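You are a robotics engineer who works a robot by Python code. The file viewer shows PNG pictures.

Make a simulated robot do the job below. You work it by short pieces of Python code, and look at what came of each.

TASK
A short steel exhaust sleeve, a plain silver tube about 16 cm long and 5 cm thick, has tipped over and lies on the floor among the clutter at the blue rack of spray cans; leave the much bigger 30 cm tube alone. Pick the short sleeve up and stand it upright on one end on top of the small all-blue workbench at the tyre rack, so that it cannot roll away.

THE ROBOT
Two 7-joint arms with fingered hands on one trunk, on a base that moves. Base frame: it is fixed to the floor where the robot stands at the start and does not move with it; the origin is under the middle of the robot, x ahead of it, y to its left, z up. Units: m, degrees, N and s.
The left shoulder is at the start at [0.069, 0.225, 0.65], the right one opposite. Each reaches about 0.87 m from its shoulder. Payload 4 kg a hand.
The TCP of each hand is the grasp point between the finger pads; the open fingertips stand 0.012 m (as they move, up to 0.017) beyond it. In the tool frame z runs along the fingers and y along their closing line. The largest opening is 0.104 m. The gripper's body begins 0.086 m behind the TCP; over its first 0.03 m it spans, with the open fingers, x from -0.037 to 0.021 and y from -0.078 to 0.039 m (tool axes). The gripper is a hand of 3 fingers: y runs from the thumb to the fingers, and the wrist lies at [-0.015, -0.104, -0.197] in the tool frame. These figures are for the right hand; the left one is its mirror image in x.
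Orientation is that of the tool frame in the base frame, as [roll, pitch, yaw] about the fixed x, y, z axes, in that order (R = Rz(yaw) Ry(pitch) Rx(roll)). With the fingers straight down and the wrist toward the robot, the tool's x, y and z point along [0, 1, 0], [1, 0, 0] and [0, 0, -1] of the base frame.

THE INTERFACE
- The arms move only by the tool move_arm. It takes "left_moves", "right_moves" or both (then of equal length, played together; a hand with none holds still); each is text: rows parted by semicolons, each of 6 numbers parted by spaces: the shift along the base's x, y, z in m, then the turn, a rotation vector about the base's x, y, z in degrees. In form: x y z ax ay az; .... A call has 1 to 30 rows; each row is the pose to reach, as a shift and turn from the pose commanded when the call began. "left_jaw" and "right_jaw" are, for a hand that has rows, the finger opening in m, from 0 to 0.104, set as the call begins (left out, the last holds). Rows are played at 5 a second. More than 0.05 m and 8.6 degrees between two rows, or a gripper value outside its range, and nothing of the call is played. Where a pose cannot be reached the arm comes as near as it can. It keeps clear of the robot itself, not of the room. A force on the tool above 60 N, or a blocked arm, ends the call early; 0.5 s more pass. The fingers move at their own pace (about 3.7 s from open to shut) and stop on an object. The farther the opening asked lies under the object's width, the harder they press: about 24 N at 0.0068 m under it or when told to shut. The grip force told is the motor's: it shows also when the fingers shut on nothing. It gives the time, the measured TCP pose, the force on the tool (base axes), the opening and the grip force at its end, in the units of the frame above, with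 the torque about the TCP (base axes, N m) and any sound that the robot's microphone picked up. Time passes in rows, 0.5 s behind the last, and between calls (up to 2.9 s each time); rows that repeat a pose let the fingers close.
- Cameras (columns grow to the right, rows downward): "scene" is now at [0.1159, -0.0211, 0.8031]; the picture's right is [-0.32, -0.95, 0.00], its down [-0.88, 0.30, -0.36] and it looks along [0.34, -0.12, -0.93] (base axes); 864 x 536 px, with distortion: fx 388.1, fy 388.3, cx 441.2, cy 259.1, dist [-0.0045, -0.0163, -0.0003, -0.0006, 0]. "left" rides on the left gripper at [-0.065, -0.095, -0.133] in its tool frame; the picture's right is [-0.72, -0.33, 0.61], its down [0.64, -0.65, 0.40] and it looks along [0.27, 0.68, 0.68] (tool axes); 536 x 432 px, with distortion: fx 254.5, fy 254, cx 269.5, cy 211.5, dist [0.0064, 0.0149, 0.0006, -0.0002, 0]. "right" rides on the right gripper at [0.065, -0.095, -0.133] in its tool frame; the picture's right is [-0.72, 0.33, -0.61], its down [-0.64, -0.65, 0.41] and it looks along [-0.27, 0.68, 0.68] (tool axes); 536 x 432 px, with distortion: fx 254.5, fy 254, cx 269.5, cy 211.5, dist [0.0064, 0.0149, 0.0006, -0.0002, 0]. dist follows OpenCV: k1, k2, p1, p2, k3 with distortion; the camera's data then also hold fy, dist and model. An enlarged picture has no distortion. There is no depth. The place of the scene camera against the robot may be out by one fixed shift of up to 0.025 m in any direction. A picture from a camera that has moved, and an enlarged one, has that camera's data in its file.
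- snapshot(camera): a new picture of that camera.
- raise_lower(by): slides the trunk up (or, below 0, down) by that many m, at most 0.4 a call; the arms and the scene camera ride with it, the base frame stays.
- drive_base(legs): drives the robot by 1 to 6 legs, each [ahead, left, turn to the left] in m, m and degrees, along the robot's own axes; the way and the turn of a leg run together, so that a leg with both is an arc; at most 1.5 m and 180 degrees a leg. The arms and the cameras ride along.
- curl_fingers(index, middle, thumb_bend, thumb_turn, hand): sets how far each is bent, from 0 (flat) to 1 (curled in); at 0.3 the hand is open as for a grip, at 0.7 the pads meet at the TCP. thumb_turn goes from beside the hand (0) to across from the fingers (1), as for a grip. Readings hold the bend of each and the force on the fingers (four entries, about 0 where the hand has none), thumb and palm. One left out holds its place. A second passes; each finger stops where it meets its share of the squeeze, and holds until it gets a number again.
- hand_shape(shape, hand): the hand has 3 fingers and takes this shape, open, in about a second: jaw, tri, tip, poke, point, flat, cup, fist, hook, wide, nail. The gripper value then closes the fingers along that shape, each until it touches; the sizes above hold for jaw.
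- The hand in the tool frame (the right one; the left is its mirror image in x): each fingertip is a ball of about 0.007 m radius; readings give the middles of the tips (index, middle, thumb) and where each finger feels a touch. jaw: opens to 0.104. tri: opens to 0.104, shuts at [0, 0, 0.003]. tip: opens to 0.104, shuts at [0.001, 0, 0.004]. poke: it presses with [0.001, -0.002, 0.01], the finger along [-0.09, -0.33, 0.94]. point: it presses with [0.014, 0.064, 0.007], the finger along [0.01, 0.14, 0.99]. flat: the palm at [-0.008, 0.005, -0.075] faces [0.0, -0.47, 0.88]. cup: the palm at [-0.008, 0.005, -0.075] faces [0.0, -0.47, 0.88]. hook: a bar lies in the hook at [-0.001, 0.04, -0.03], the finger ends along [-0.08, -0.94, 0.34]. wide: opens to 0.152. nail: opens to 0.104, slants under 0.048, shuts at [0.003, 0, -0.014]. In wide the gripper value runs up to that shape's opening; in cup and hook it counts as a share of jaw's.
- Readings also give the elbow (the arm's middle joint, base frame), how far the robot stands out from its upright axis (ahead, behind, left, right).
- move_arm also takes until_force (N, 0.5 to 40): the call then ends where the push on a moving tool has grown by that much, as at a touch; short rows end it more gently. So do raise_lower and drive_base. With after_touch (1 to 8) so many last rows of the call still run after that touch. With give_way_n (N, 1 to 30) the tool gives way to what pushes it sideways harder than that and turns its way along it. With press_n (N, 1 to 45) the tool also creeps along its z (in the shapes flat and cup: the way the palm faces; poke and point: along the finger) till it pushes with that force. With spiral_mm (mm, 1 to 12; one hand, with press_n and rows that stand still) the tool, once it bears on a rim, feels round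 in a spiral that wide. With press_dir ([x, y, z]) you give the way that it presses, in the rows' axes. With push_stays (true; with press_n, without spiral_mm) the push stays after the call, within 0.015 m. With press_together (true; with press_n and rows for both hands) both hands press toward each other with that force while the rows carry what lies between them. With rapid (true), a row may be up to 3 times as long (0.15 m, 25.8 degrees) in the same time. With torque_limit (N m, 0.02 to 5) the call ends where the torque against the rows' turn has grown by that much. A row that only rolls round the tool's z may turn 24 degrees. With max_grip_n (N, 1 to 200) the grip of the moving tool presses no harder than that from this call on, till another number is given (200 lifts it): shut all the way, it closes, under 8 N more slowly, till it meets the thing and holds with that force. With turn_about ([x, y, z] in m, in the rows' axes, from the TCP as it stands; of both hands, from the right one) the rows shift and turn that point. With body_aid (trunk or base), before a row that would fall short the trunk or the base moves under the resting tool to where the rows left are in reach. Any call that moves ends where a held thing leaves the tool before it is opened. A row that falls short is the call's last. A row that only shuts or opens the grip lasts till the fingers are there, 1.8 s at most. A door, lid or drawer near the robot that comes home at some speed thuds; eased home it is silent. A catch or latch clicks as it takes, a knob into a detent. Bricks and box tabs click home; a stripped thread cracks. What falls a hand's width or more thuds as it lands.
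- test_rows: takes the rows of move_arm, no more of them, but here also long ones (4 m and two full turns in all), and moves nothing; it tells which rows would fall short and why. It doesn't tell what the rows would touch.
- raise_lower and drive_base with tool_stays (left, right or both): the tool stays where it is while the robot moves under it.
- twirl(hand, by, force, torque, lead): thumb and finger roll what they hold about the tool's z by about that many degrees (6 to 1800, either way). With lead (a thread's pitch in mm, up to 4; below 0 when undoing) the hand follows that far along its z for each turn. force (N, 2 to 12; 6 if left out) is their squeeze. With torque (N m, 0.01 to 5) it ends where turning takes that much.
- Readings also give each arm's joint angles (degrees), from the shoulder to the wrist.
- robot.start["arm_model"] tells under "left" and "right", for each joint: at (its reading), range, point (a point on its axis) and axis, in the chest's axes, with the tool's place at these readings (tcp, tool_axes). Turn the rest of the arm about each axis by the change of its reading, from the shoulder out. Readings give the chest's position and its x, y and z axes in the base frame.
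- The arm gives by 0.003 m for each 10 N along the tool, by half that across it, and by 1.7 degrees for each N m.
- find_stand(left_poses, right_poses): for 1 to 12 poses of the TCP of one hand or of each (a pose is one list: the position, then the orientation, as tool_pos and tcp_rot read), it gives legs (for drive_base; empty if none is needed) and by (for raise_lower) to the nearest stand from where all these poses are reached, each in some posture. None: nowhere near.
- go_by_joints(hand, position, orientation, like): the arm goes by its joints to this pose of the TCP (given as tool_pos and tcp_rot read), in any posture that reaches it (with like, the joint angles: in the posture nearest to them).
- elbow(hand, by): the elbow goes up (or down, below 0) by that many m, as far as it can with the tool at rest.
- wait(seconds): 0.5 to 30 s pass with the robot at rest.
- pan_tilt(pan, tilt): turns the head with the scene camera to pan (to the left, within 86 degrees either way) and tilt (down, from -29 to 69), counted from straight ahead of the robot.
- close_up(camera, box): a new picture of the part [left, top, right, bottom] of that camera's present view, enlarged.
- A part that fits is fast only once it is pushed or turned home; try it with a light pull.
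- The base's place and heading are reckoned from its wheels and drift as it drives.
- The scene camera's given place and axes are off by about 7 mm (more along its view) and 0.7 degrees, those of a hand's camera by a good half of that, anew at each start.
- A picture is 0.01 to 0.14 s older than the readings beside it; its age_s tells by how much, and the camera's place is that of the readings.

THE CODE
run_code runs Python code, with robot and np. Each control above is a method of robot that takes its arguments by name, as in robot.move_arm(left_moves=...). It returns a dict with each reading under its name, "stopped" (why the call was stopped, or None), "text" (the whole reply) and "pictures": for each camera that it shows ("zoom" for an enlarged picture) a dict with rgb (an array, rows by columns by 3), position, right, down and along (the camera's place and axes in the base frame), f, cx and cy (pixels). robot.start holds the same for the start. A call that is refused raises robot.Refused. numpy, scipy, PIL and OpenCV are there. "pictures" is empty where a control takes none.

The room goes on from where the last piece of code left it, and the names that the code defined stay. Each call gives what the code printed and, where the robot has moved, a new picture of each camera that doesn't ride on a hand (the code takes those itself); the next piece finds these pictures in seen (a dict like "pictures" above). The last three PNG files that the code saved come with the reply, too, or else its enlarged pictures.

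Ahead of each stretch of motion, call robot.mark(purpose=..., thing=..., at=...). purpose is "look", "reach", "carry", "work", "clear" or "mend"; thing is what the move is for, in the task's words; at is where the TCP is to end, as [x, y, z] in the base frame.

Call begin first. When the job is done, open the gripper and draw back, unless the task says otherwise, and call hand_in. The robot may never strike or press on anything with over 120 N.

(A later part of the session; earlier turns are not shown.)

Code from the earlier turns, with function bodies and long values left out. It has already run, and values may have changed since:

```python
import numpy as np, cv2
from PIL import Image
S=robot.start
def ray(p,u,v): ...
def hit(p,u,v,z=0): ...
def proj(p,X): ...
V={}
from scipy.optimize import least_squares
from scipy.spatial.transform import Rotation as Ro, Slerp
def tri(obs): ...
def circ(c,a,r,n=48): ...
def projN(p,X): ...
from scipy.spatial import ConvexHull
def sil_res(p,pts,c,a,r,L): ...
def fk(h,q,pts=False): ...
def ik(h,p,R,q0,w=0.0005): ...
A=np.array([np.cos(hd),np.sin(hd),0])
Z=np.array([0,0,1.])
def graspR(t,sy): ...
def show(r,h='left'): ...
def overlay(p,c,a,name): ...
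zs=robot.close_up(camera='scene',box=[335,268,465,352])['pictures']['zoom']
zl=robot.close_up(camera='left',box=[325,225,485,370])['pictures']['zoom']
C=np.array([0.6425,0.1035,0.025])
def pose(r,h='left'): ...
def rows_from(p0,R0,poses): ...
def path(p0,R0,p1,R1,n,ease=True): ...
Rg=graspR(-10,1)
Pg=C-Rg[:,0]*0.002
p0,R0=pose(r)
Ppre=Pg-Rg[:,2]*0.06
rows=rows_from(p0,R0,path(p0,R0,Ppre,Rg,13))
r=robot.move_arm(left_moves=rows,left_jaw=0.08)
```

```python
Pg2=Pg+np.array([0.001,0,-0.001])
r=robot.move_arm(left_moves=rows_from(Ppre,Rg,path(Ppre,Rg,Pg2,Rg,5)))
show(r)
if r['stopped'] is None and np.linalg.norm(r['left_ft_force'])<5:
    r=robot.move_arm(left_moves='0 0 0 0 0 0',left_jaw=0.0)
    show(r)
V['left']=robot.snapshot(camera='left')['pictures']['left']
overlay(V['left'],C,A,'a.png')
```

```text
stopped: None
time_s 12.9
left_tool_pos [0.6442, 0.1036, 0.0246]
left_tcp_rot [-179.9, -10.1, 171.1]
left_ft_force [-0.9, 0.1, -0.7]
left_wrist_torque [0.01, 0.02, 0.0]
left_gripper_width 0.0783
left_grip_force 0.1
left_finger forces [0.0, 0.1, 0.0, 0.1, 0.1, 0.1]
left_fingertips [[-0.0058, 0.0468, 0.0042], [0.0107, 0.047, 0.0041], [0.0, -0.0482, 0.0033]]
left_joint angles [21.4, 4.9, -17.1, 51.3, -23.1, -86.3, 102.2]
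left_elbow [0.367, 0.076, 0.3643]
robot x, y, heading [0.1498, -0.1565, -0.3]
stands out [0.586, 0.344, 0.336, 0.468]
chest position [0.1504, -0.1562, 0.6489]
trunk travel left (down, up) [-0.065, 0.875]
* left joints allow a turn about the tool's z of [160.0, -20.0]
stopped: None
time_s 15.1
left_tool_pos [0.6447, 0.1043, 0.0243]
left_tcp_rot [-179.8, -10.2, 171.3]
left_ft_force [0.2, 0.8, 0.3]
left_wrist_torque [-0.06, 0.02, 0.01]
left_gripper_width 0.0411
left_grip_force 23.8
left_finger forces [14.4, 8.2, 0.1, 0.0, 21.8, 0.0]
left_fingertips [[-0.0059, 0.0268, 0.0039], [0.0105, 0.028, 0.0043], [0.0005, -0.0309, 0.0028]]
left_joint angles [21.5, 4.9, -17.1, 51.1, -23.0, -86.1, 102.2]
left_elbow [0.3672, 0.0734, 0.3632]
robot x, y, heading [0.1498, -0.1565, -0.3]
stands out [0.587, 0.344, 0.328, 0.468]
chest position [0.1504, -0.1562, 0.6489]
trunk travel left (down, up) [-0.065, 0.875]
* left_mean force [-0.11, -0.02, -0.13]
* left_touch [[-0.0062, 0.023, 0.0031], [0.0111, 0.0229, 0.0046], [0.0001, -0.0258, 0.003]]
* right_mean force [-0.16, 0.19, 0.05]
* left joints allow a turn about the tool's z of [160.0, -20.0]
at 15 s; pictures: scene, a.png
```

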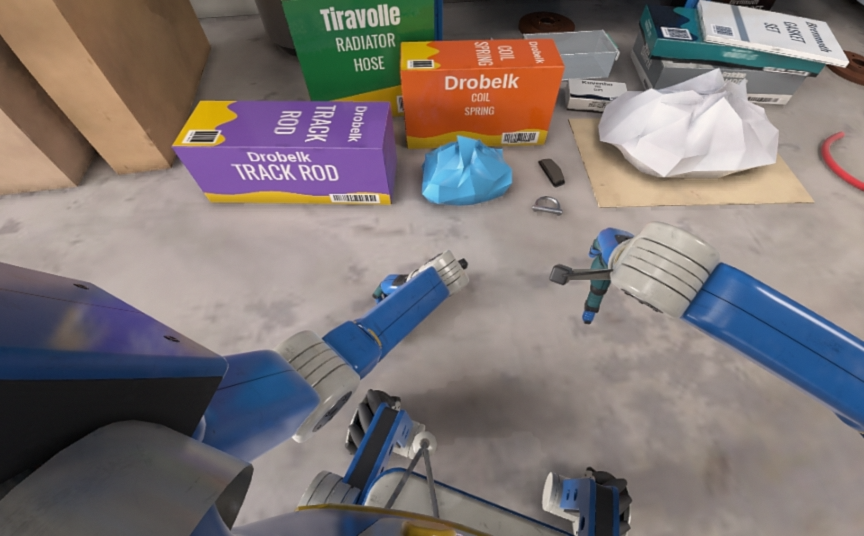

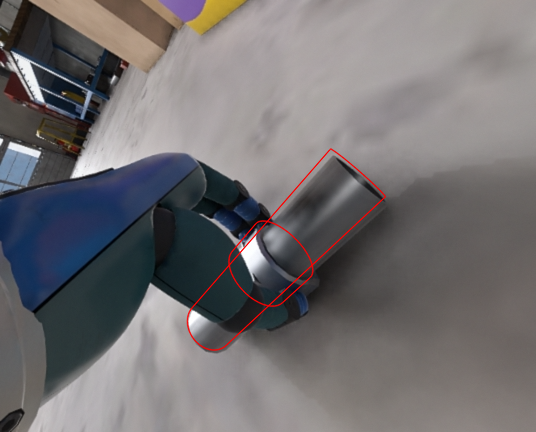

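```python
pg,Rgm=pose(r); c_tool=Rgm.T@(C-pg); a_tool=Rgm.T@A; print(c_tool,a_tool)
Ru=Ro.from_rotvec(-np.pi/2*Rg[:,1]).as_matrix()@Rg
Pu=np.array([0.76,0.125,0.33])
ps=[];n=18
for i in range(1,n+1):
    s=i/n; e=.3*s+.7*(3*s*s-2*s**3)
    u=np.clip((i-3)/(n-3),0,1); u=.5*u+.5*(3*u*u-2*u**3)
    p=Pg2+(Pu-Pg2)*np.array([u,u,e]); R=Ro.from_rotvec(-np.pi/2*u*Rg[:,1]).as_matrix()@Rg
    ps.append((p,R))
print([round(p[2]-.08*abs((R@a_tool)[2])-.02,3) for p,R in ps])
rows=rows_from(Pg2,Rg,ps)
t=robot.test_rows(left_moves=rows)['text'];print(t)
if t.startswith('every'):
    robot.mark(purpose='carry',thing='short steel exhaust sleeve',at=Pu.tolist())
    r=robot.move_arm(left_moves=rows);show(r)
    V['left']=robot.snapshot(camera='left')['pictures']['left']
    p,R=pose(r);overlay(V['left'],p+R@c_tool,R@a_tool,'a.png')
```

```text
[ 0.002 -0.001 -0.   ] [-0.984 -0.002 -0.177]
[np.float64(0.01), np.float64(0.021), np.float64(0.034), np.float64(0.046), np.float64(0.058), np.float64(0.071), np.float64(0.084), np.float64(0.098), np.float64(0.112), np.float64(0.127), np.float64(0.142), np.float64(0.157), np.float64(0.172), np.float64(0.187), np.float64(0.201), np.float64(0.213), np.float64(0.223), np.float64(0.23)]
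every row is in reach
left fingertips at the last pose, as now bent (base frame): [[0.768, 0.151, 0.336], [0.766, 0.152, 0.32], [0.758, 0.094, 0.331]]
stopped: None
time_s 19.1
left_tool_pos [0.7595, 0.1248, 0.3316]
left_tcp_rot [-179.4, 79.8, 172.0]
left_ft_force [-0.5, -0.2, -3.7]
left_wrist_torque [-0.01, 0.0, 0.0]
left_gripper_width 0.0394
left_grip_force 24.0
left_finger forces [13.9, 9.1, 0.0, 0.0, 23.6, 0.0]
left_fingertips [[-0.0059, 0.0268, 0.0039], [0.0105, 0.028, 0.0043], [-0.0004, -0.0298, 0.0033]]
left_joint angles [-1.5, 14.1, -14.4, 103.5, -58.1, -48.4, 155.3]
left_elbow [0.2437, 0.1375, 0.337]
robot x, y, heading [0.1498, -0.1565, -0.3]
stands out [0.63, 0.344, 0.361, 0.468]
chest position [0.1505, -0.1558, 0.6493]
trunk travel left (down, up) [-0.065, 0.875]
* left_touch [[-0.0045, 0.0227, 0.0022], [0.0105, 0.0234, 0.0031], [-0.0003, -0.0266, 0.0032]]
* left joints allow a turn about the tool's z of [290.0, -20.0]
at 19 s; pictures: scene, a.png
```

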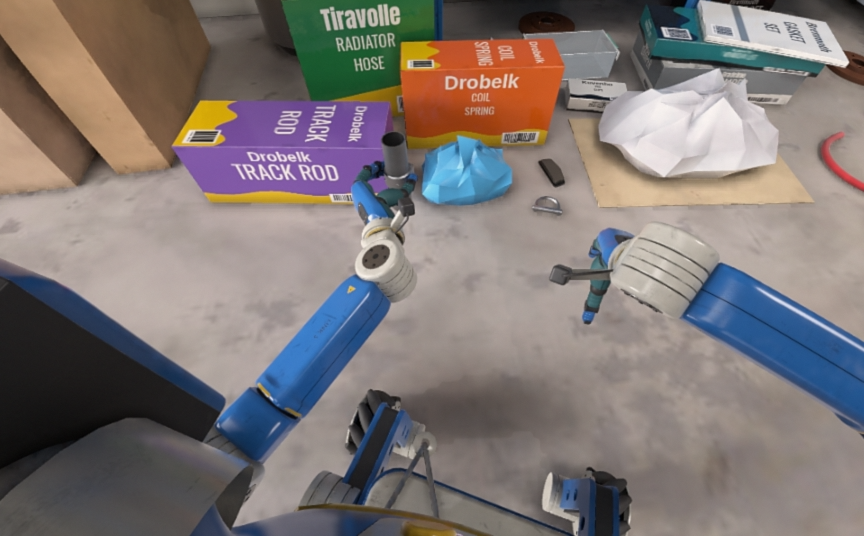

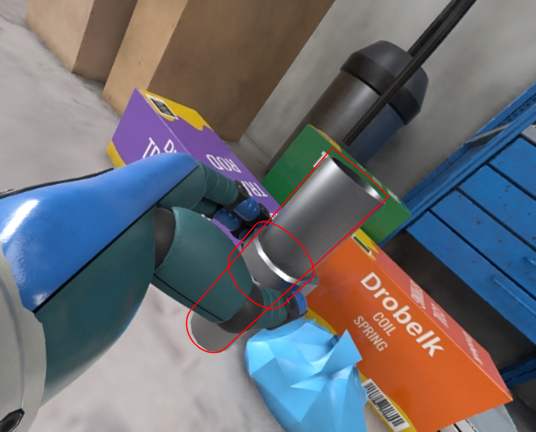

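```python
robot.mark(purpose='carry',thing='short steel exhaust sleeve',at=[0.76,0.125,1.05])
r=robot.raise_lower(by=0.4);print(r['stopped'])
if r['stopped'] is None: r=robot.raise_lower(by=0.32)
show(r)
robot.mark(purpose='look',thing='way to the small all-blue workbench',at=r['left_tool_pos'])
r=robot.pan_tilt(pan=-86,tilt=32)
```

```text
None
stopped: None
time_s 28.8
left_tool_pos [0.7597, 0.1247, 1.0506]
left_tcp_rot [-179.4, 79.7, 172.0]
left_ft_force [-0.6, 1.2, -4.4]
left_wrist_torque [0.0, 0.02, 0.02]
left_gripper_width 0.0394
left_grip_force 24.3
left_finger forces [15.5, 7.9, 0.0, 0.1, 24.1, 0.1]
left_fingertips [[-0.005, 0.0277, 0.0042], [0.0105, 0.028, 0.0043], [-0.0004, -0.0298, 0.0033]]
left_joint angles [-1.8, 14.1, -14.5, 103.7, -58.1, -48.5, 155.2]
left_elbow [0.2376, 0.1388, 1.0554]
robot x, y, heading [0.1498, -0.1565, -0.3]
stands out [0.63, 0.344, 0.361, 0.468]
chest position [0.1525, -0.1568, 1.3689]
trunk travel left (down, up) [-0.785, 0.155]
* left_touch [[-0.0056, 0.023, 0.002], [0.0106, 0.0231, 0.0032], [-0.0004, -0.0263, 0.0023]]
at 31 s; pictures: scene
```

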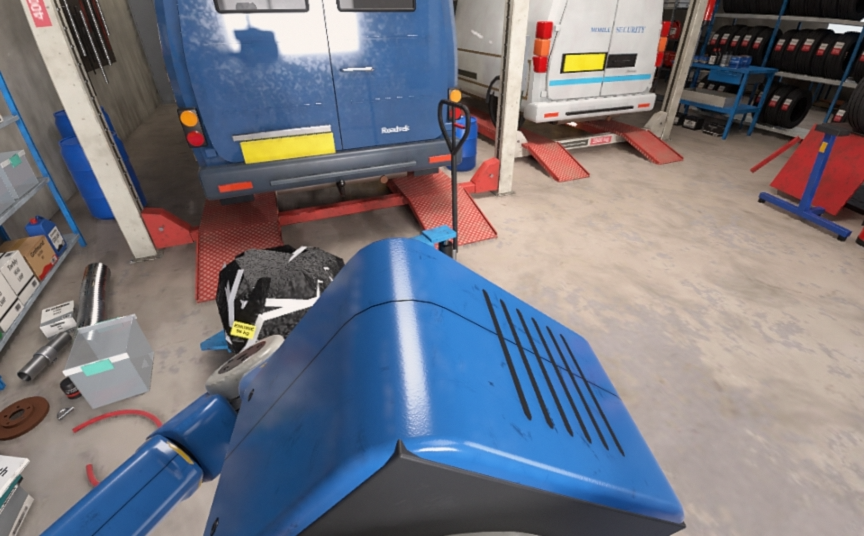

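```python
V['r2']=p=seen['scene']
for n,uv in dict(bench1=(724,139),bench2=(749,135),stand=(761,202),stand2=(842,240),bar=(752,172),ramp=(683,159),rampb=(657,164),ramp2=(589,176),ramp3=(497,236),jack=(452,258),corner=(863,535),c2=(863,300),c3=(700,535)).items(): print(n,hit(p,*uv))
z=robot.close_up(camera='scene',box=[660,40,820,150])['pictures']['zoom']; Image.fromarray(z['rgb']).save('a.png'); V['r2z']=z
z=robot.close_up(camera='scene',box=[624,100,864,250])['pictures']['zoom']; Image.fromarray(z['rgb']).save('b.png'); V['r2z2']=z
print(tri([(p,752,171),(V['r'],761,258)]),tri([(p,798,139),(V['r'],800,222)]))
```

```text
bench1 [-3.817 -6.651  0.   ]
bench2 [-4.393 -6.964  0.   ]
stand [-2.84  -4.137  0.   ]
stand2 [-3.071 -3.355  0.   ]
bar [-3.316 -5.088  0.   ]
ramp [-2.675 -5.534  0.   ]
rampb [-2.236 -5.288  0.   ]
ramp2 [-1.243 -4.766  0.   ]
ramp3 [-0.078 -3.207  0.   ]
jack [ 0.29  -2.826  0.   ]
corner [-1.331 -0.97  -0.   ]
c2 [-2.532 -2.478  0.   ]
c3 [-0.694 -0.976  0.   ]
(array([-2.851, -4.439,  0.225]), [0.0121, 0.0121]) (array([-3.056, -4.273,  0.619]), [0.0186, 0.0186])
at 31 s; pictures: a.png, b.png
```

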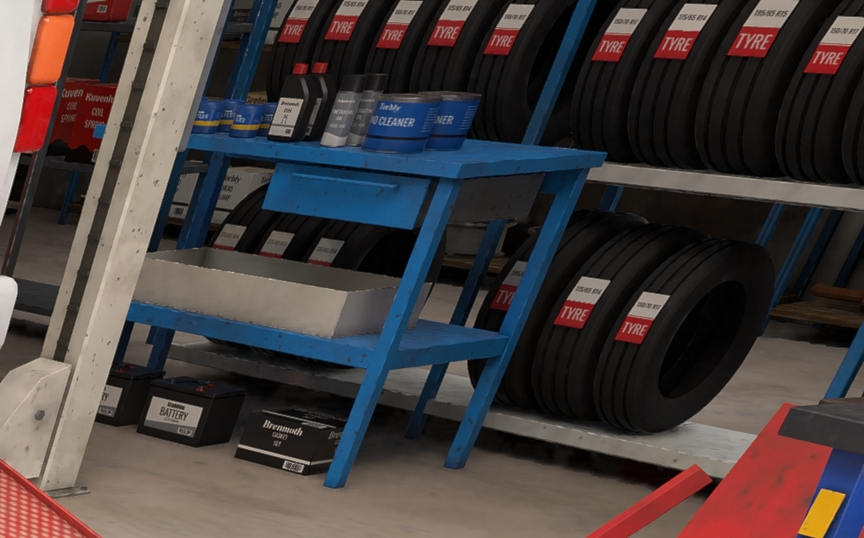

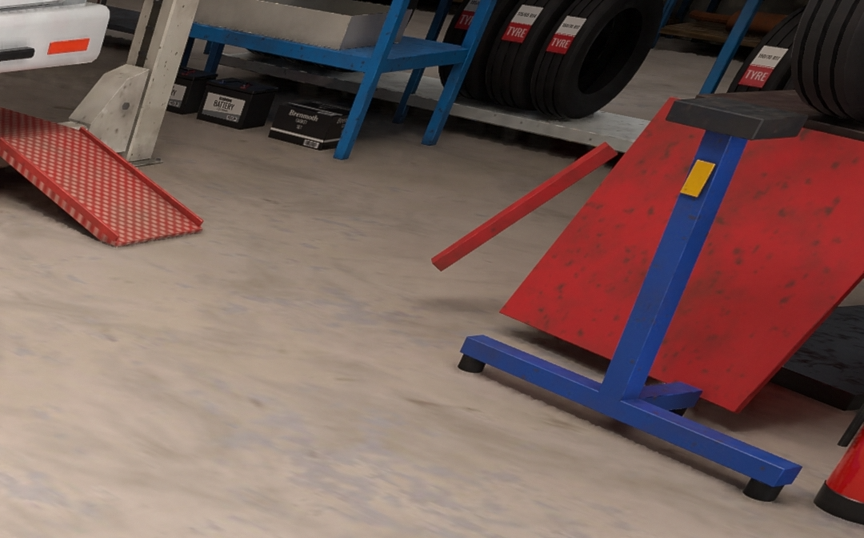

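```python
robot.mark(purpose='carry',thing='short steel exhaust sleeve',at=[-1.2,-3.83,1.05])
r=robot.pan_tilt(pan=0,tilt=30)
r=robot.drive_base(legs=[[0.25,-0.25,-115],[1.5,0,0],[1.5,0,0]])
show(r)
V['left']=robot.snapshot(camera='left')['pictures']['left']
p,R=pose(r);overlay(V['left'],p+R@c_tool,R@a_tool,'a.png')
```

```text
stopped: None
time_s 52.5
left_tool_pos [-1.1484, -3.831, 1.051]
left_tcp_rot [-179.7, 79.7, 58.0]
left_ft_force [-0.8, 0.1, -3.9]
left_wrist_torque [0.0, 0.03, 0.01]
left_gripper_width 0.039
left_grip_force 23.6
left_finger forces [14.5, 8.0, 0.0, 0.0, 23.3, 0.0]
left_fingertips [[-0.0064, 0.0271, 0.0034], [0.0105, 0.028, 0.0043], [-0.0004, -0.0298, 0.0033]]
left_joint angles [-1.8, 14.2, -14.5, 103.8, -57.9, -48.5, 155.2]
left_elbow [-0.9262, -3.3622, 1.0575]
robot x, y, heading [-1.16, -3.1589, -113.9]
stands out [0.63, 0.337, 0.361, 0.468]
chest position [-1.1623, -3.1615, 1.3684]
trunk travel left (down, up) [-0.785, 0.155]
* left_touch [[-0.0045, 0.0223, 0.0035], [0.0111, 0.0223, 0.0045], [0.0002, -0.0267, 0.0033]]
* cut short leg 1
at 52 s; pictures: scene, a.png
```

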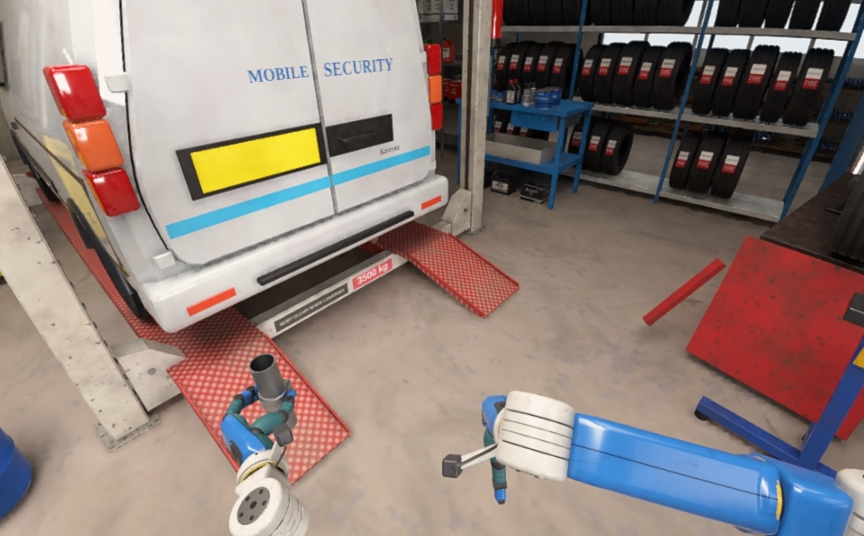

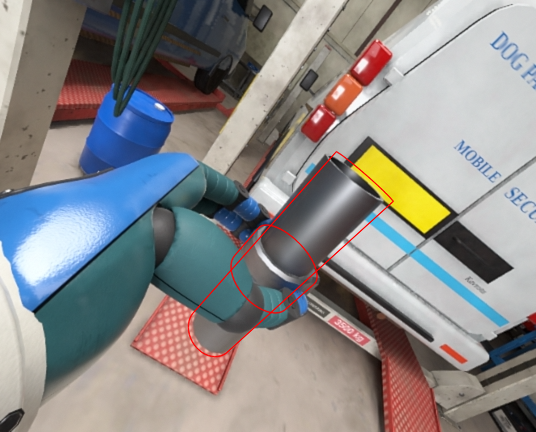

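```python
print([l for l in r['text'].split('\n') if not l.startswith(('left_','right_'))])
V['m']=p=seen['scene']
for n,uv in dict(bench1=(551,208),bench2=(574,192),stand=(699,419),redcorner=(687,351),ramp=(519,288),rampb=(485,318),ramp2=(350,435),ramp2b=(292,485),post=(484,230),rack1=(655,202),rack2=(780,222)).items(): print(n,hit(p,*uv))
print('bar',tri([(p,646,321),(V['r2'],752,171),(V['r'],761,258)]),hit(p,646,321,.2),hit(p,646,321,.25))
z=robot.close_up(camera='scene',box=[470,70,620,163])['pictures']['zoom']; Image.fromarray(z['rgb']).save('b.png'); V['mz']=z
s=robot.snapshot(camera='left');print(s.keys());V['left']=s['pictures']['left']
pp,R=pose(r);print(R.T@(V['left']['position']-pp))
z=robot.close_up(camera='scene',box=[464,170,864,420])['pictures']['zoom']; Image.fromarray(z['rgb']).save('c.png'); V['mz2']=z
```

```text
['time_s: 52.5', 'trunk travel left (down, up): [-0.785, 0.155]', 'robot x, y, heading: [-1.16, -3.1589, -113.9]', 'stands out: [0.63, 0.337, 0.361, 0.468]', 'chest position: [-1.1623, -3.1615, 1.3684]', 'chest axes: [[-0.4054, -0.9141, -0.0021], [0.9141, -0.4054, -0.0003], [-0.0006, -0.002, 1.0]]', 'head pan, tilt: [0.1, 30.0]', 'cut short: leg 1']
bench1 [-3.829 -6.328  0.   ]
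bench2 [-4.375 -6.61  -0.   ]
stand [-2.851 -3.92   0.   ]
redcorner [-3.215 -4.265  0.   ]
ramp [-2.683 -5.209  0.   ]
rampb [-2.289 -5.009  0.   ]
ramp2 [-1.306 -4.518 -0.   ]
ramp2b [-1.038 -4.384  0.   ]
post [-2.922 -6.149  0.   ]
rack1 [-4.984 -6.007  0.   ]
rack2 [-5.71  -5.125  0.   ]
bar (array([-2.818, -4.355,  0.259]), [0.053, 0.0369, 0.0203]) [-2.968 -4.406  0.2  ] [-2.906 -4.367  0.25 ]
dict_keys(['stopped', 'text', 'taken', 'pictures'])
[-0.065 -0.092 -0.132]
at 52 s; pictures: b.png, c.png
```

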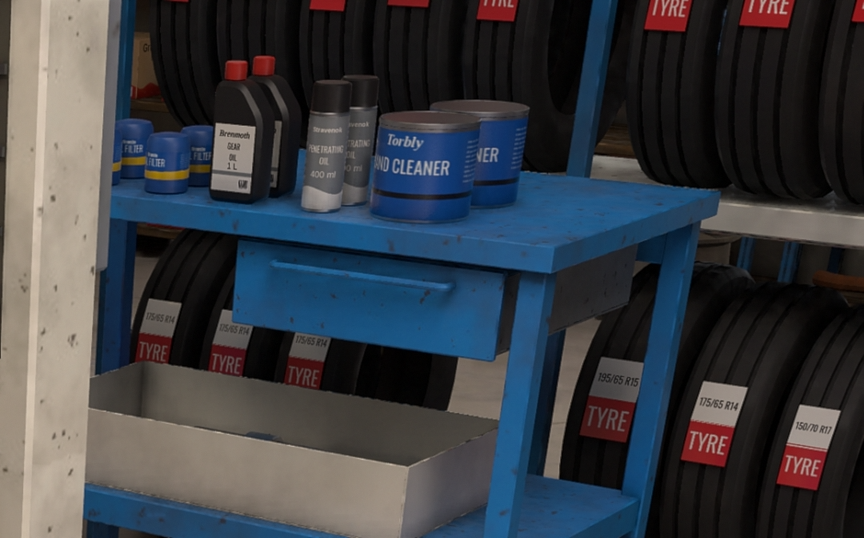

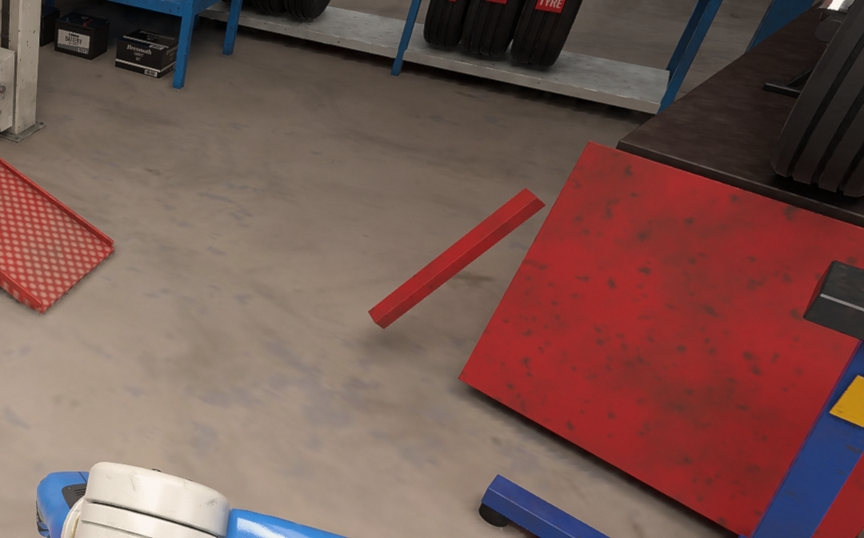

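```python
def sim(x,legs,n=20):
    x=np.array(x,float);out=[x.copy()]
    for a,l,t in legs:
        for i in range(n):
            h=np.radians(x[2]+t/n/2);x=x+np.array([a*np.cos(h)-l*np.sin(h),a*np.sin(h)+l*np.cos(h),t])/n;out.append(x.copy())
    return np.array(out)
def body(x,pt):
    h=np.radians(x[...,2]);return np.stack([x[...,0]+pt[0]*np.cos(h)-pt[1]*np.sin(h),x[...,1]+pt[0]*np.sin(h)+pt[1]*np.cos(h)],-1)
def rel(x,P):
    h=np.radians(x[2]);d=np.array(P[:2])-x[:2];return np.array([d[0]*np.cos(h)+d[1]*np.sin(h),-d[0]*np.sin(h)+d[1]*np.cos(h)])
p0=S['pictures']['scene'];print('wheel outer',hit(p0,277,365,.08),hit(p0,281,395,.08),hit(p0,528,285,.08),hit(p0,539,315,.08))
legs=[[0.73,0,0],[0.69,0,-39.5],[0.25,0,0]]
T=sim(r['robot x, y, heading'],legs);O=np.array([-2.683,-5.209]);nn=np.array([-.448,.894]);dd=np.array([-.894,-.448])
print(T[-1],(T[-1,:2]-O)@nn,(T[-1,:2]-O)@dd,((body(T,(.34,.29))-O)@nn).min(),((body(T,(-.34,.29))-O)@nn).min())
robot.mark(purpose='carry',thing='short steel exhaust sleeve',at=[*body(T[-1],(.61,.283)).tolist(),1.05])
robot.pan_tilt(pan=0,tilt=45)
r=robot.drive_base(legs=legs);show(r)
for c in ['left','right']:
    s=robot.snapshot(camera=c); V[c]=s['pictures'][c]; Image.fromarray(V[c]['rgb']).save(c+'.png')
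```

```text
wheel outer [0.28  0.236 0.08 ] [0.227 0.238 0.08 ] [ 0.276 -0.254  0.08 ] [ 0.214 -0.25   0.08 ]
[  -2.146   -4.428 -153.4  ] 0.45799776856391766 -0.8299086291590323 0.12409500466396066 0.16783864101898324
stopped: None
time_s 62.8
left_tool_pos [-2.5614, -4.8957, 1.0507]
left_tcp_rot [-179.5, 79.6, 17.3]
left_ft_force [0.5, -0.8, -3.3]
left_wrist_torque [0.0, 0.02, -0.02]
left_gripper_width 0.039
left_grip_force 23.9
left_finger forces [14.5, 8.6, 0.0, 0.0, 23.7, 0.0]
left_fingertips [[-0.0064, 0.0271, 0.0034], [0.0105, 0.028, 0.0043], [0.0012, -0.0294, 0.0031]]
left_joint angles [-1.7, 14.2, -14.4, 103.7, -57.9, -48.5, 155.2]
left_elbow [-2.0845, -4.6832, 1.0573]
robot x, y, heading [-2.1287, -4.3762, -154.8]
stands out [0.632, 0.343, 0.361, 0.468]
chest position [-2.134, -4.3794, 1.3689]
trunk travel left (down, up) [-0.784, 0.156]
* left_touch [[-0.0046, 0.023, 0.0033], [0.0109, 0.0249, 0.0043], [0.0003, -0.0261, 0.0029]]
at 63 s; pictures: scene, left.png, right.png
```

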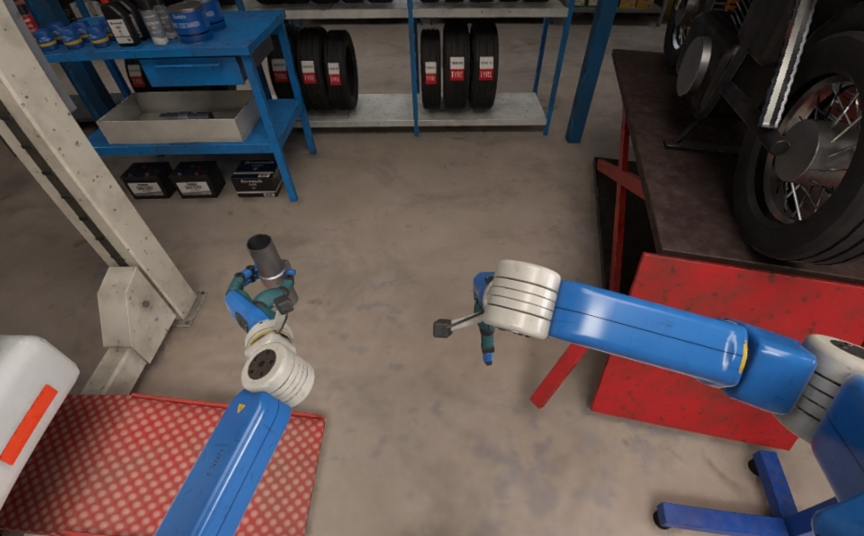

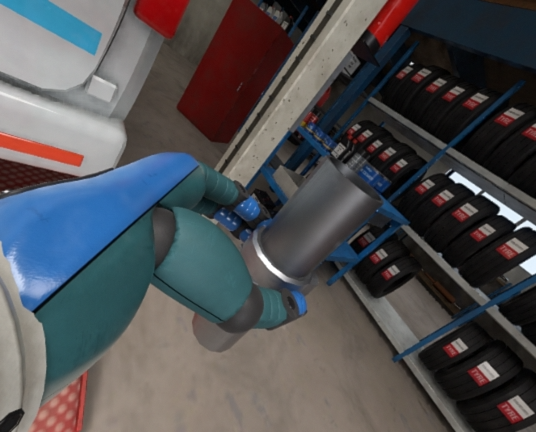

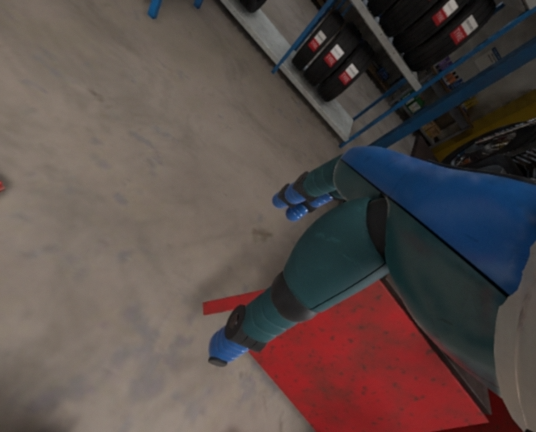

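```python
V['g']=p=seen['scene'];X=np.array(r['robot x, y, heading'])
for n,uv in dict(bench1=(294,201),bench2=(313,154),stand=(655,520),redcorner=(592,410),ramp=(325,419),ramp_b=(308,530),post=(205,293),rack1=(417,136),rack2=(546,135),liftbase=(596,160),liftbase2=(603,280),col=(573,142)).items(): print(n,hit(p,*uv),rel(X,hit(p,*uv)))
for o in ([(p,535,404),(V['m'],646,321)],[(p,535,404),(V['right'],203,309)]):
    b=tri(o);print('bar',b,rel(X,b[0]))
b=tri([(p,644,253),(V['m'],747,237)]);print('lift top',b,rel(X,b[0]),rel(X,hit(p,612,50,b[0][2])))
z=robot.close_up(camera='scene',box=[130,0,330,124])['pictures']['zoom']; Image.fromarray(z['rgb']).save('b.png'); V['gz']=z
b=tri([(p,250,46),(V['mz'],553,247)]);print('bench corner',b,rel(X,b[0]))
b=tri([(p,285,10),(V['mz'],720,192)]);print('bench back corner',b,rel(X,b[0]))
```

```text
bench1 [-3.75  -6.223  0.   ] [2.253 0.981]
bench2 [-4.289 -6.493  0.   ] [2.856 0.996]
stand [-2.849 -3.906  0.   ] [ 0.452 -0.732]
redcorner [-3.152 -4.176  0.   ] [ 0.84  -0.617]
ramp [-2.656 -5.142  0.   ] [0.803 0.468]
ramp_b [-2.324 -4.963  0.   ] [0.427 0.448]
post [-2.923 -6.114  0.   ] [1.459 1.235]
rack1 [-4.886 -5.898  0.   ] [3.143 0.203]
rack2 [-5.361 -4.938  0.   ] [ 3.164 -0.868]
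liftbase [-5.138 -4.494  0.   ] [ 2.773 -1.175]
liftbase2 [-3.904 -4.25   0.   ] [ 1.552 -0.87 ]
col [-5.34 -4.71  0.  ] [ 3.048 -1.066]
bar (array([-2.97 , -4.403,  0.202]), [0.0036, 0.0036]) [ 0.773 -0.334]
bar (array([-2.898, -4.41 ,  0.329]), [0.0099, 0.0099]) [ 0.71  -0.297]
lift top (array([-3.294, -4.25 ,  0.736]), [0.0049, 0.0049]) [ 1.    -0.611] [ 2.898 -1.11 ]
bench corner (array([-3.573, -5.994,  1.022]), [0.0163, 0.0163]) [1.996 0.849]
bench back corner (array([-4.021, -6.165,  1.051]), [0.0045, 0.0045]) [2.474 0.813]
at 63 s; pictures: b.png
```

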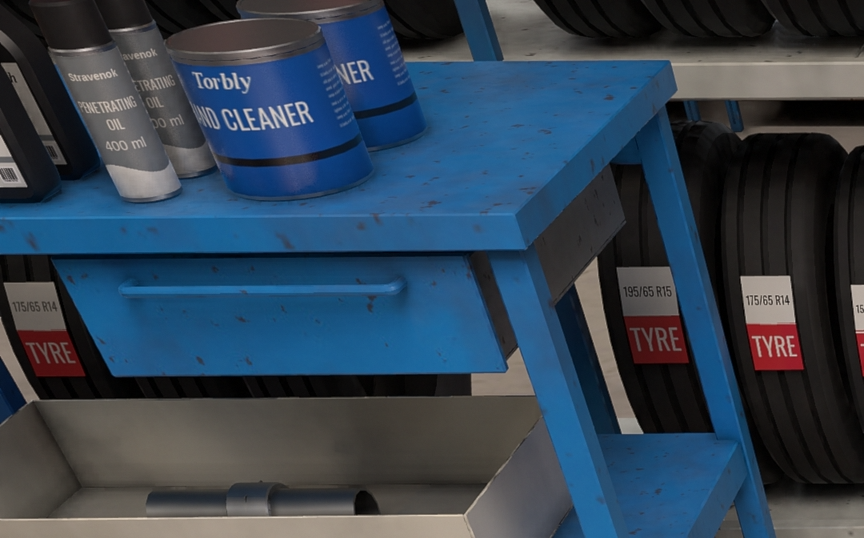

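```python
z=V['gz']
for n,uv in dict(c1=(517,214),c2=(668,61),tub1=(372,170),tub2=(427,130)).items(): print(n,rel(X,hit(z,*uv,.92)))
legs=[[0.3,0.08,0],[1.5,0,0],[0.353,0,45]]
T=sim(X,legs)
robot.mark(purpose='carry',thing='short steel exhaust sleeve',at=[*body(T[-1],(.61,.283)).tolist(),1.05])
r=robot.drive_base(legs=legs);show(r);print(T[-1])
for c in ['left','right']:
    s=robot.snapshot(camera=c); V[c]=s['pictures'][c]; Image.fromarray(V[c]['rgb']).save(c+'.png')
```

```text
c1 [2.334 0.997]
c2 [3.08  1.024]
tub1 [2.514 1.252]
tub2 [2.7   1.253]
stopped: None
time_s 74.4
left_tool_pos [-3.814, -6.1333, 1.0511]
left_tcp_rot [-179.5, 79.6, 64.9]
left_ft_force [-0.3, -0.2, -4.8]
left_wrist_torque [0.02, -0.05, 0.02]
left_gripper_width 0.0386
left_grip_force 24.3
left_finger forces [14.8, 7.6, 0.0, 0.0, 22.9, 0.1]
left_fingertips [[-0.0064, 0.0271, 0.0034], [0.0105, 0.028, 0.0043], [0.0003, -0.0301, 0.0031]]
left_joint angles [-1.7, 14.2, -14.4, 103.7, -57.9, -48.5, 155.2]
left_elbow [-3.6488, -5.6376, 1.0549]
robot x, y, heading [-3.9055, -5.4637, -107.1]
stands out [0.632, 0.344, 0.361, 0.468]
chest position [-3.9065, -5.4681, 1.3683]
trunk travel left (down, up) [-0.784, 0.156]
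* left_touch [[-0.0051, 0.0235, 0.0021], [0.0117, 0.0234, 0.0043], [0.0005, -0.0248, 0.0034]]
[  -3.955   -5.469 -109.8  ]
at 74 s; pictures: scene, left.png, right.png
```

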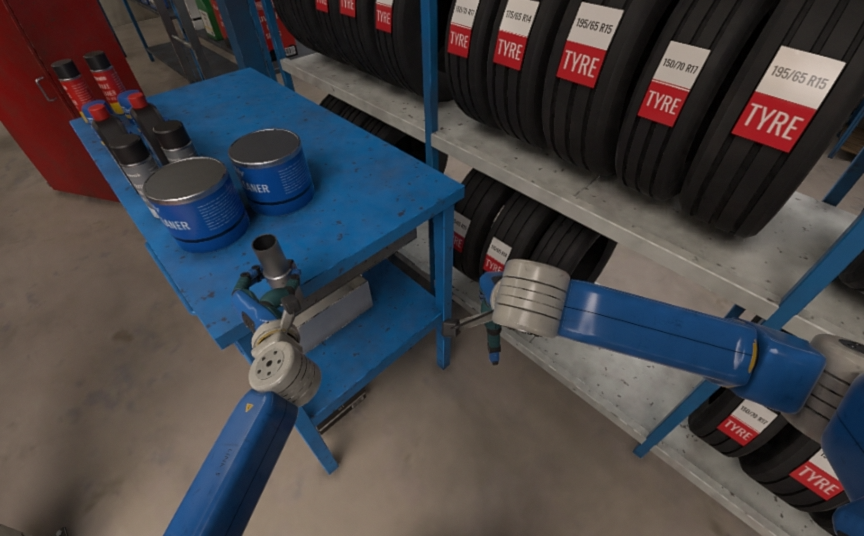

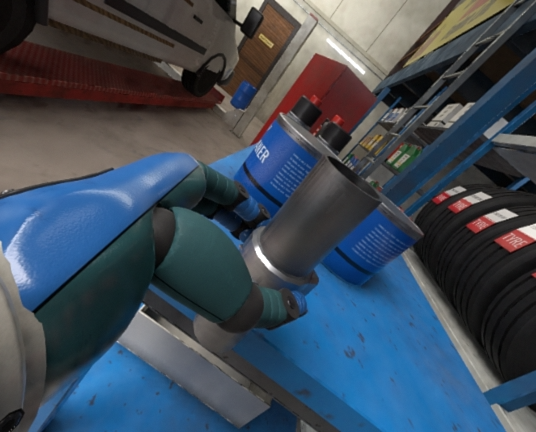

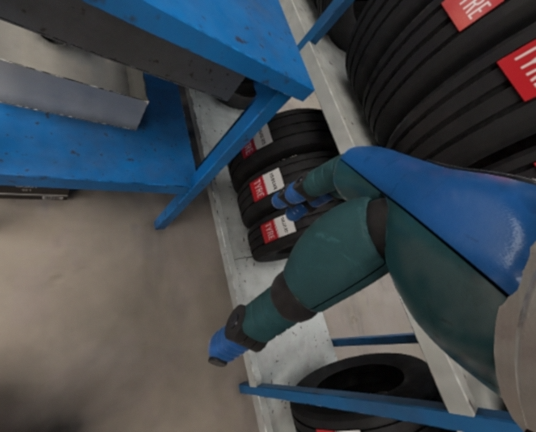

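```python
V['b']=p=seen['scene'];X=np.array(r['robot x, y, heading'])
b=tri([(p,464,185),(V['right'],313,87)]);print('back corner',b,rel(X,b[0]))
b=tri([(p,444,369),(V['right'],158,229)]);print('foot',b,rel(X,b[0]),rel(X,hit(p,444,369)))
b=tri([(p,430,134),(V['right'],302,50)]);print('rackpost',b,rel(X,b[0]))
for n,uv in dict(leg1=(331,474),rackpost=(637,457),rackedge=(530,375)).items(): print(n,rel(X,hit(p,*uv)))
zs=robot.close_up(camera='scene',box=[190,160,490,360])['pictures']['zoom']; Image.fromarray(np.clip(zs['rgb']*1.5,0,255).astype('uint8')).save('a.png')
zl=robot.close_up(camera='left',box=[160,140,430,365])['pictures']['zoom']; Image.fromarray(cv2.resize(np.clip(zl['rgb']*1.4,0,255).astype('uint8'),None,fx=2,fy=2,interpolation=cv2.INTER_CUBIC)).save('b.png')
zs2=robot.close_up(camera='scene',box=[205,225,345,315])['pictures']['zoom']; Image.fromarray(np.clip(zs2['rgb']*1.8,0,255).astype('uint8')).save('c.png')
```

```text
back corner (array([-4.293, -6.493,  0.918]), [0.0011, 0.0011]) [ 1.097 -0.068]
foot (array([-4.133, -6.16 ,  0.526]), [0.0036, 0.0036]) [ 0.732 -0.012] [ 1.025 -0.014]
rackpost (array([-4.364, -7.083,  0.773]), [0.0071, 0.0071]) [1.682 0.038]
leg1 [0.601 0.403]
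rackpost [ 0.655 -0.741]
rackedge [ 0.995 -0.39 ]
at 74 s; pictures: a.png, b.png, c.png
```

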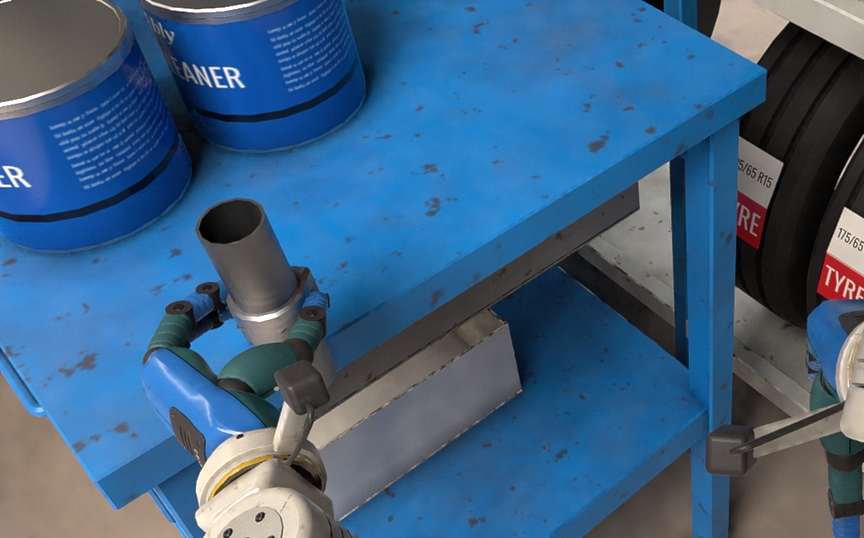

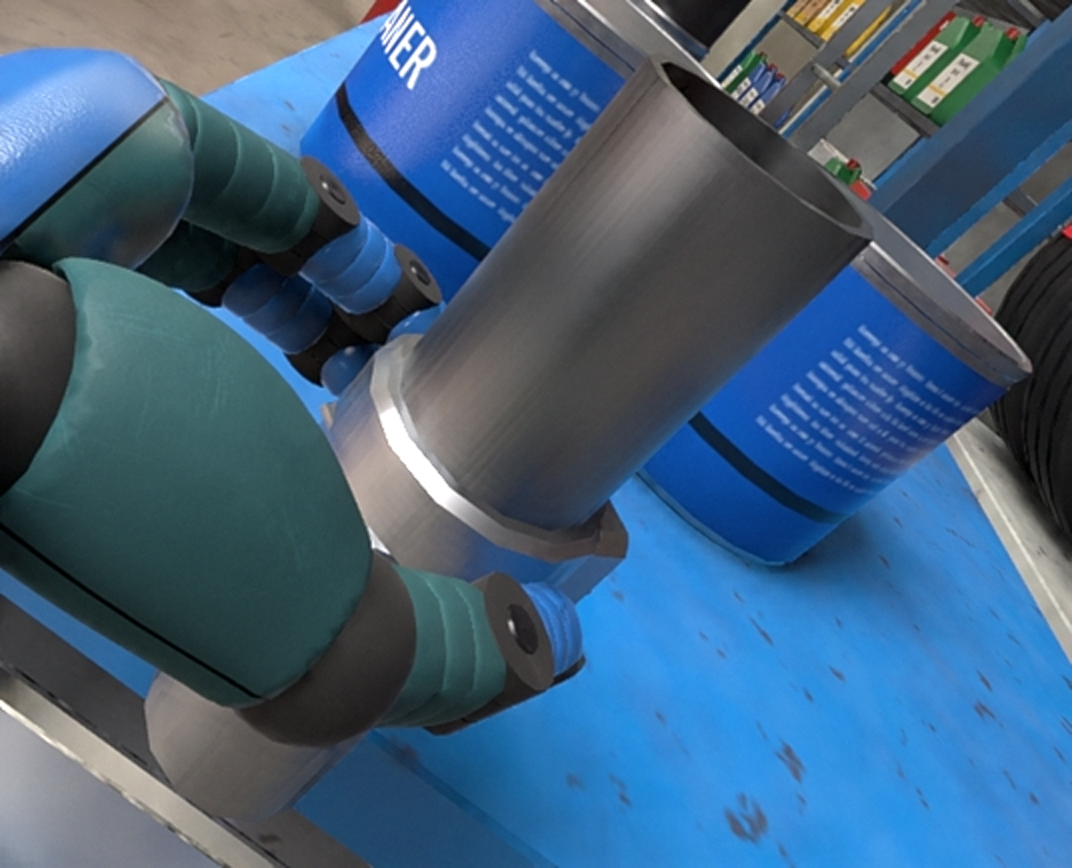

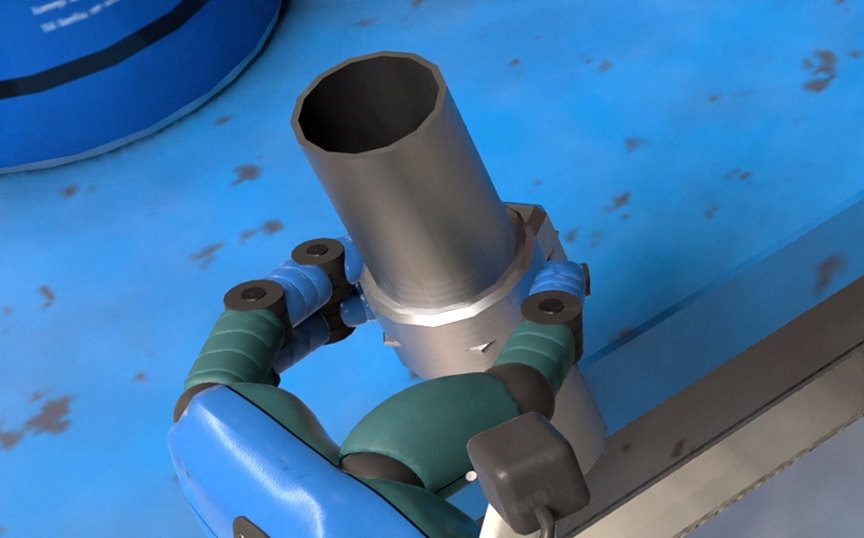

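```python
for a_,b_ in [((433,207),(745,817)),((431,168),(790,762))]:
    b=tri([(zs,*a_),(zl,b_[0]/2,b_[1]/2)]);print(b,rel(X,b[0]))
ptsL=np.array([(648,58),(668,58),(600,120),(540,195),(480,265),(430,328),(872,235),(860,205),(820,287),(760,352),(700,415),(640,472),(612,500),(146,708),(150,745),(175,790),(230,818),(270,818),(300,800),(340,760),(158,677)])/2
ptsS=np.array([(292,122),(298,96),(320,72),(352,56),(386,51),(417,54),(438,68),(460,115),(480,160),(498,197),(315,170),(340,215),(606,430),(595,405),(582,375),(600,458)])
pp,R=pose(r)
def fit(use):
    def f(x):
        c=x[:3];a=np.array([x[3],x[4],1]);a/=np.linalg.norm(a)
        out=[]
        if 'l' in use: out.append(sil_res(zl,ptsL,c,a,x[5],x[6]))
        if 's' in use: out.append(sil_res(zs2,ptsS,c+x[7:10],a,x[5],x[6]))
        return np.r_[np.concatenate(out),(x[5]-.02)*1000,(x[6]-.16)*1000,x[7:10]*150,(c-pp)*100]
    s=least_squares(f,np.r_[pp,0,0,.02,.16,0,0,0],x_scale=.01)
    print(use,'c_tool',R.T@(s.x[:3]-pp),'tilt deg',np.degrees(s.x[3:5]),s.x[5:],np.abs(s.fun).max());return s.x
for u in ['l','s','ls']: xf=fit(u)
print('expected',np.degrees((R@a_tool)[:2]))
H=.92
for n,uv in dict(c1=(96,481),c2=(766,70),tub1=(185,195),tub1b=(120,242),tub2=(355,112),tub2b=(300,145),tub2c=(366,85),spot=(450,140),spot2=(400,190)).items(): print(n,rel(X,hit(zs,*uv,H)))
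```

```text
(array([-3.928, -6.357,  0.925]), [0.006, 0.006]) [0.861 0.241]
(array([-3.933, -6.413,  0.925]), [0.0061, 0.0061]) [0.916 0.253]
l c_tool [ 0.006  0.    -0.   ] tilt deg [0.791 4.028] [0.02 0.16 0.   0.   0.  ] 2.4330084150790867
s c_tool [-0.006 -0.     0.005] tilt deg [1.537 3.21 ] [ 0.02   0.16  -0.001 -0.003  0.002] 1.14889242808664
ls c_tool [0.006 0.    0.   ] tilt deg [1.148 3.582] [ 0.02   0.16  -0.005 -0.008  0.013] 2.5638314798877673
expected [-0.127 -0.161]
c1 [0.578 0.437]
c2 [ 1.09  -0.067]
tub1 [0.889 0.483]
tub1b [0.826 0.518]
tub2 [1.017 0.355]
tub2b [0.963 0.396]
tub2c [1.063 0.354]
spot [0.971 0.25 ]
spot2 [0.896 0.284]
at 74 s; pictures: none, as the robot has not moved
```

```python
a_now=np.array([xf[3],xf[4],1]);a_now/=np.linalg.norm(a_now)
a_tool=R.T@a_now;c_tool=R.T@(xf[:3]-pp)
spot=body(X,(0.978,0.226))
robot.mark(purpose='carry',thing='short steel exhaust sleeve',at=[*spot.tolist(),1.005])
r=robot.drive_base(legs=[[0.24,-0.03,0]]);show(r)
if r['stopped'] is None:
    p0,R0=pose(r);a=R0@a_tool
    w=np.cross(a,Z);w=w/np.linalg.norm(w)*np.arccos(a@Z)
    Rp=Ro.from_rotvec(w).as_matrix()@R0
    Ph=np.r_[spot,0.922+0.08+0.02]-Rp@c_tool
    rows=rows_from(p0,R0,path(p0,R0,Ph,Rp,7))
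    t=robot.test_rows(left_moves=rows)['text'];print(t,Ph)
    if t.startswith('every'):
        r=robot.move_arm(left_moves=rows);show(r)
pp,R=pose(r)
zl=robot.close_up(camera='left',box=[160,140,430,365])['pictures']['zoom'];overlay(zl,pp+R@c_tool,Z,'b.png')
p=robot.snapshot(camera='scene')['pictures']['scene'];u,v=proj(p,pp)
zs2=robot.close_up(camera='scene',box=[int(u-70),int(v-50),int(u+70),int(v+45)])['pictures']['zoom']; Image.fromarray(np.clip(zs2['rgb']*1.8,0,255).astype('uint8')).save('c.png')
```

```text
stopped: None
time_s 76.9
left_tool_pos [-3.913, -6.3514, 1.052]
left_tcp_rot [-179.8, 79.6, 64.5]
left_ft_force [0.5, -0.1, -4.1]
left_wrist_torque [0.01, -0.02, 0.02]
left_gripper_width 0.0386
left_grip_force 23.6
left_finger forces [14.7, 7.6, 0.0, 0.1, 23.0, 0.1]
left_fingertips [[-0.0064, 0.0271, 0.0034], [0.0105, 0.028, 0.0043], [0.0003, -0.0301, 0.0031]]
left_joint angles [-1.7, 14.2, -14.4, 103.8, -57.9, -48.5, 155.2]
left_elbow [-3.7478, -5.8541, 1.0579]
robot x, y, heading [-4.0005, -5.6823, -107.2]
stands out [0.63, 0.341, 0.361, 0.468]
chest position [-4.0053, -5.6869, 1.3681]
trunk travel left (down, up) [-0.785, 0.155]
* left_touch [[-0.0051, 0.0226, 0.0032], [0.0108, 0.0241, 0.0033], [0.0006, -0.0251, 0.0019]]
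every row is in reach
left fingertips at the last pose, as now bent (base frame): [[-3.955, -6.481, 1.032], [-3.953, -6.478, 1.016], [-4.006, -6.455, 1.027]] [-3.978 -6.466  1.028]
stopped: None
time_s 78.9
left_tool_pos [-3.9782, -6.466, 1.0328]
left_tcp_rot [-178.6, 76.4, 65.8]
left_ft_force [-0.2, 1.7, 4.5]
left_wrist_torque [0.03, -0.03, -0.03]
left_gripper_width 0.0384
left_grip_force 24.3
left_finger forces [14.0, 7.1, 0.0, 0.0, 22.0, 0.1]
left_fingertips [[-0.0064, 0.0271, 0.0034], [0.0101, 0.0287, 0.0044], [-0.0022, -0.0296, 0.0026]]
left_joint angles [20.9, 9.3, -12.4, 74.2, -58.9, -46.2, 158.5]
left_elbow [-3.8203, -5.9702, 1.0844]
robot x, y, heading [-4.0004, -5.6823, -107.2]
stands out [0.76, 0.341, 0.326, 0.469]
chest position [-4.006, -5.6855, 1.3683]
trunk travel left (down, up) [-0.785, 0.155]
* left_touch [[-0.0061, 0.0234, 0.0026], [0.0111, 0.0234, 0.0029], [-0.0013, -0.0248, 0.002]]
* left joints allow a turn about the tool's z of [360.0, -210.0]
at 79 s; pictures: scene, b.png, c.png
```

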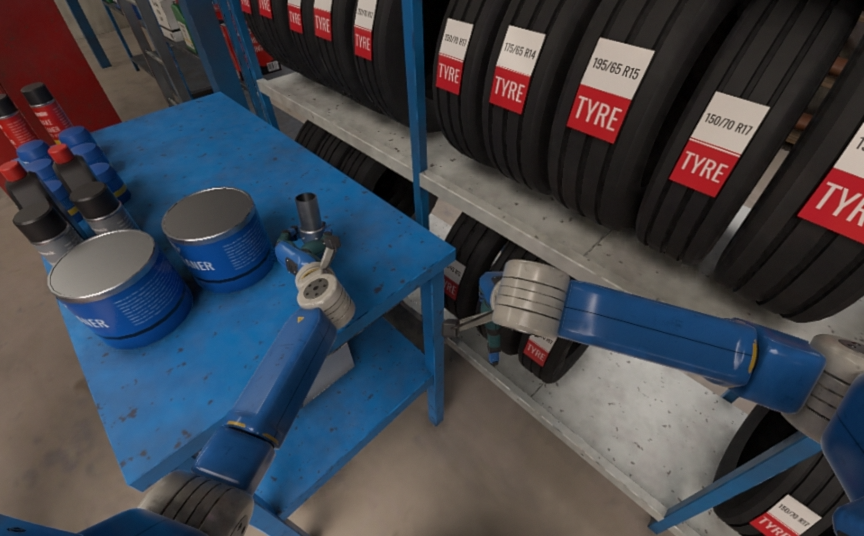

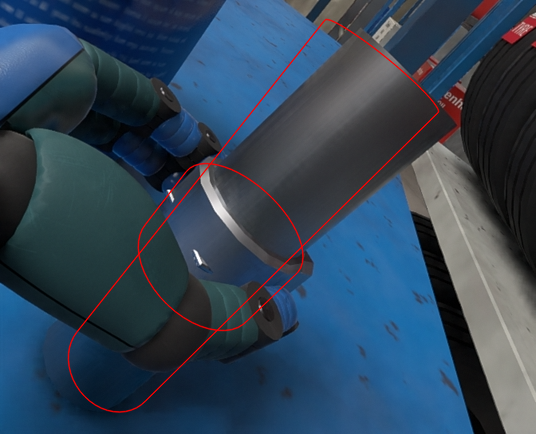

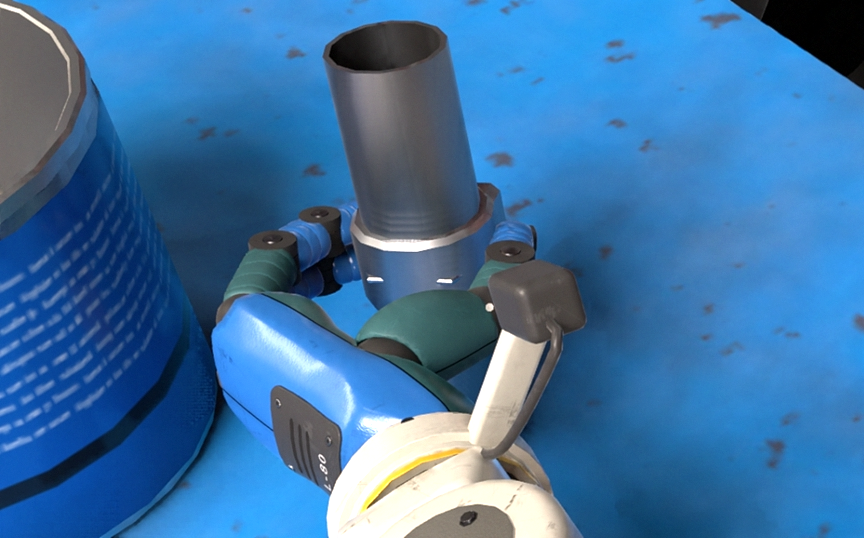

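```python
def big(p,name,g=1.8,k=2): Image.fromarray(cv2.resize(np.clip(p['rgb']*g,0,255).astype('uint8'),None,fx=k,fy=k,interpolation=cv2.INTER_CUBIC)).save(name)
big(zl,'b.png',2.0)
V['right']=robot.snapshot(camera='right')['pictures']['right'];big(V['right'],'a.png',1.5,1)
```

```text
at 79 s; pictures: b.png, a.png
```

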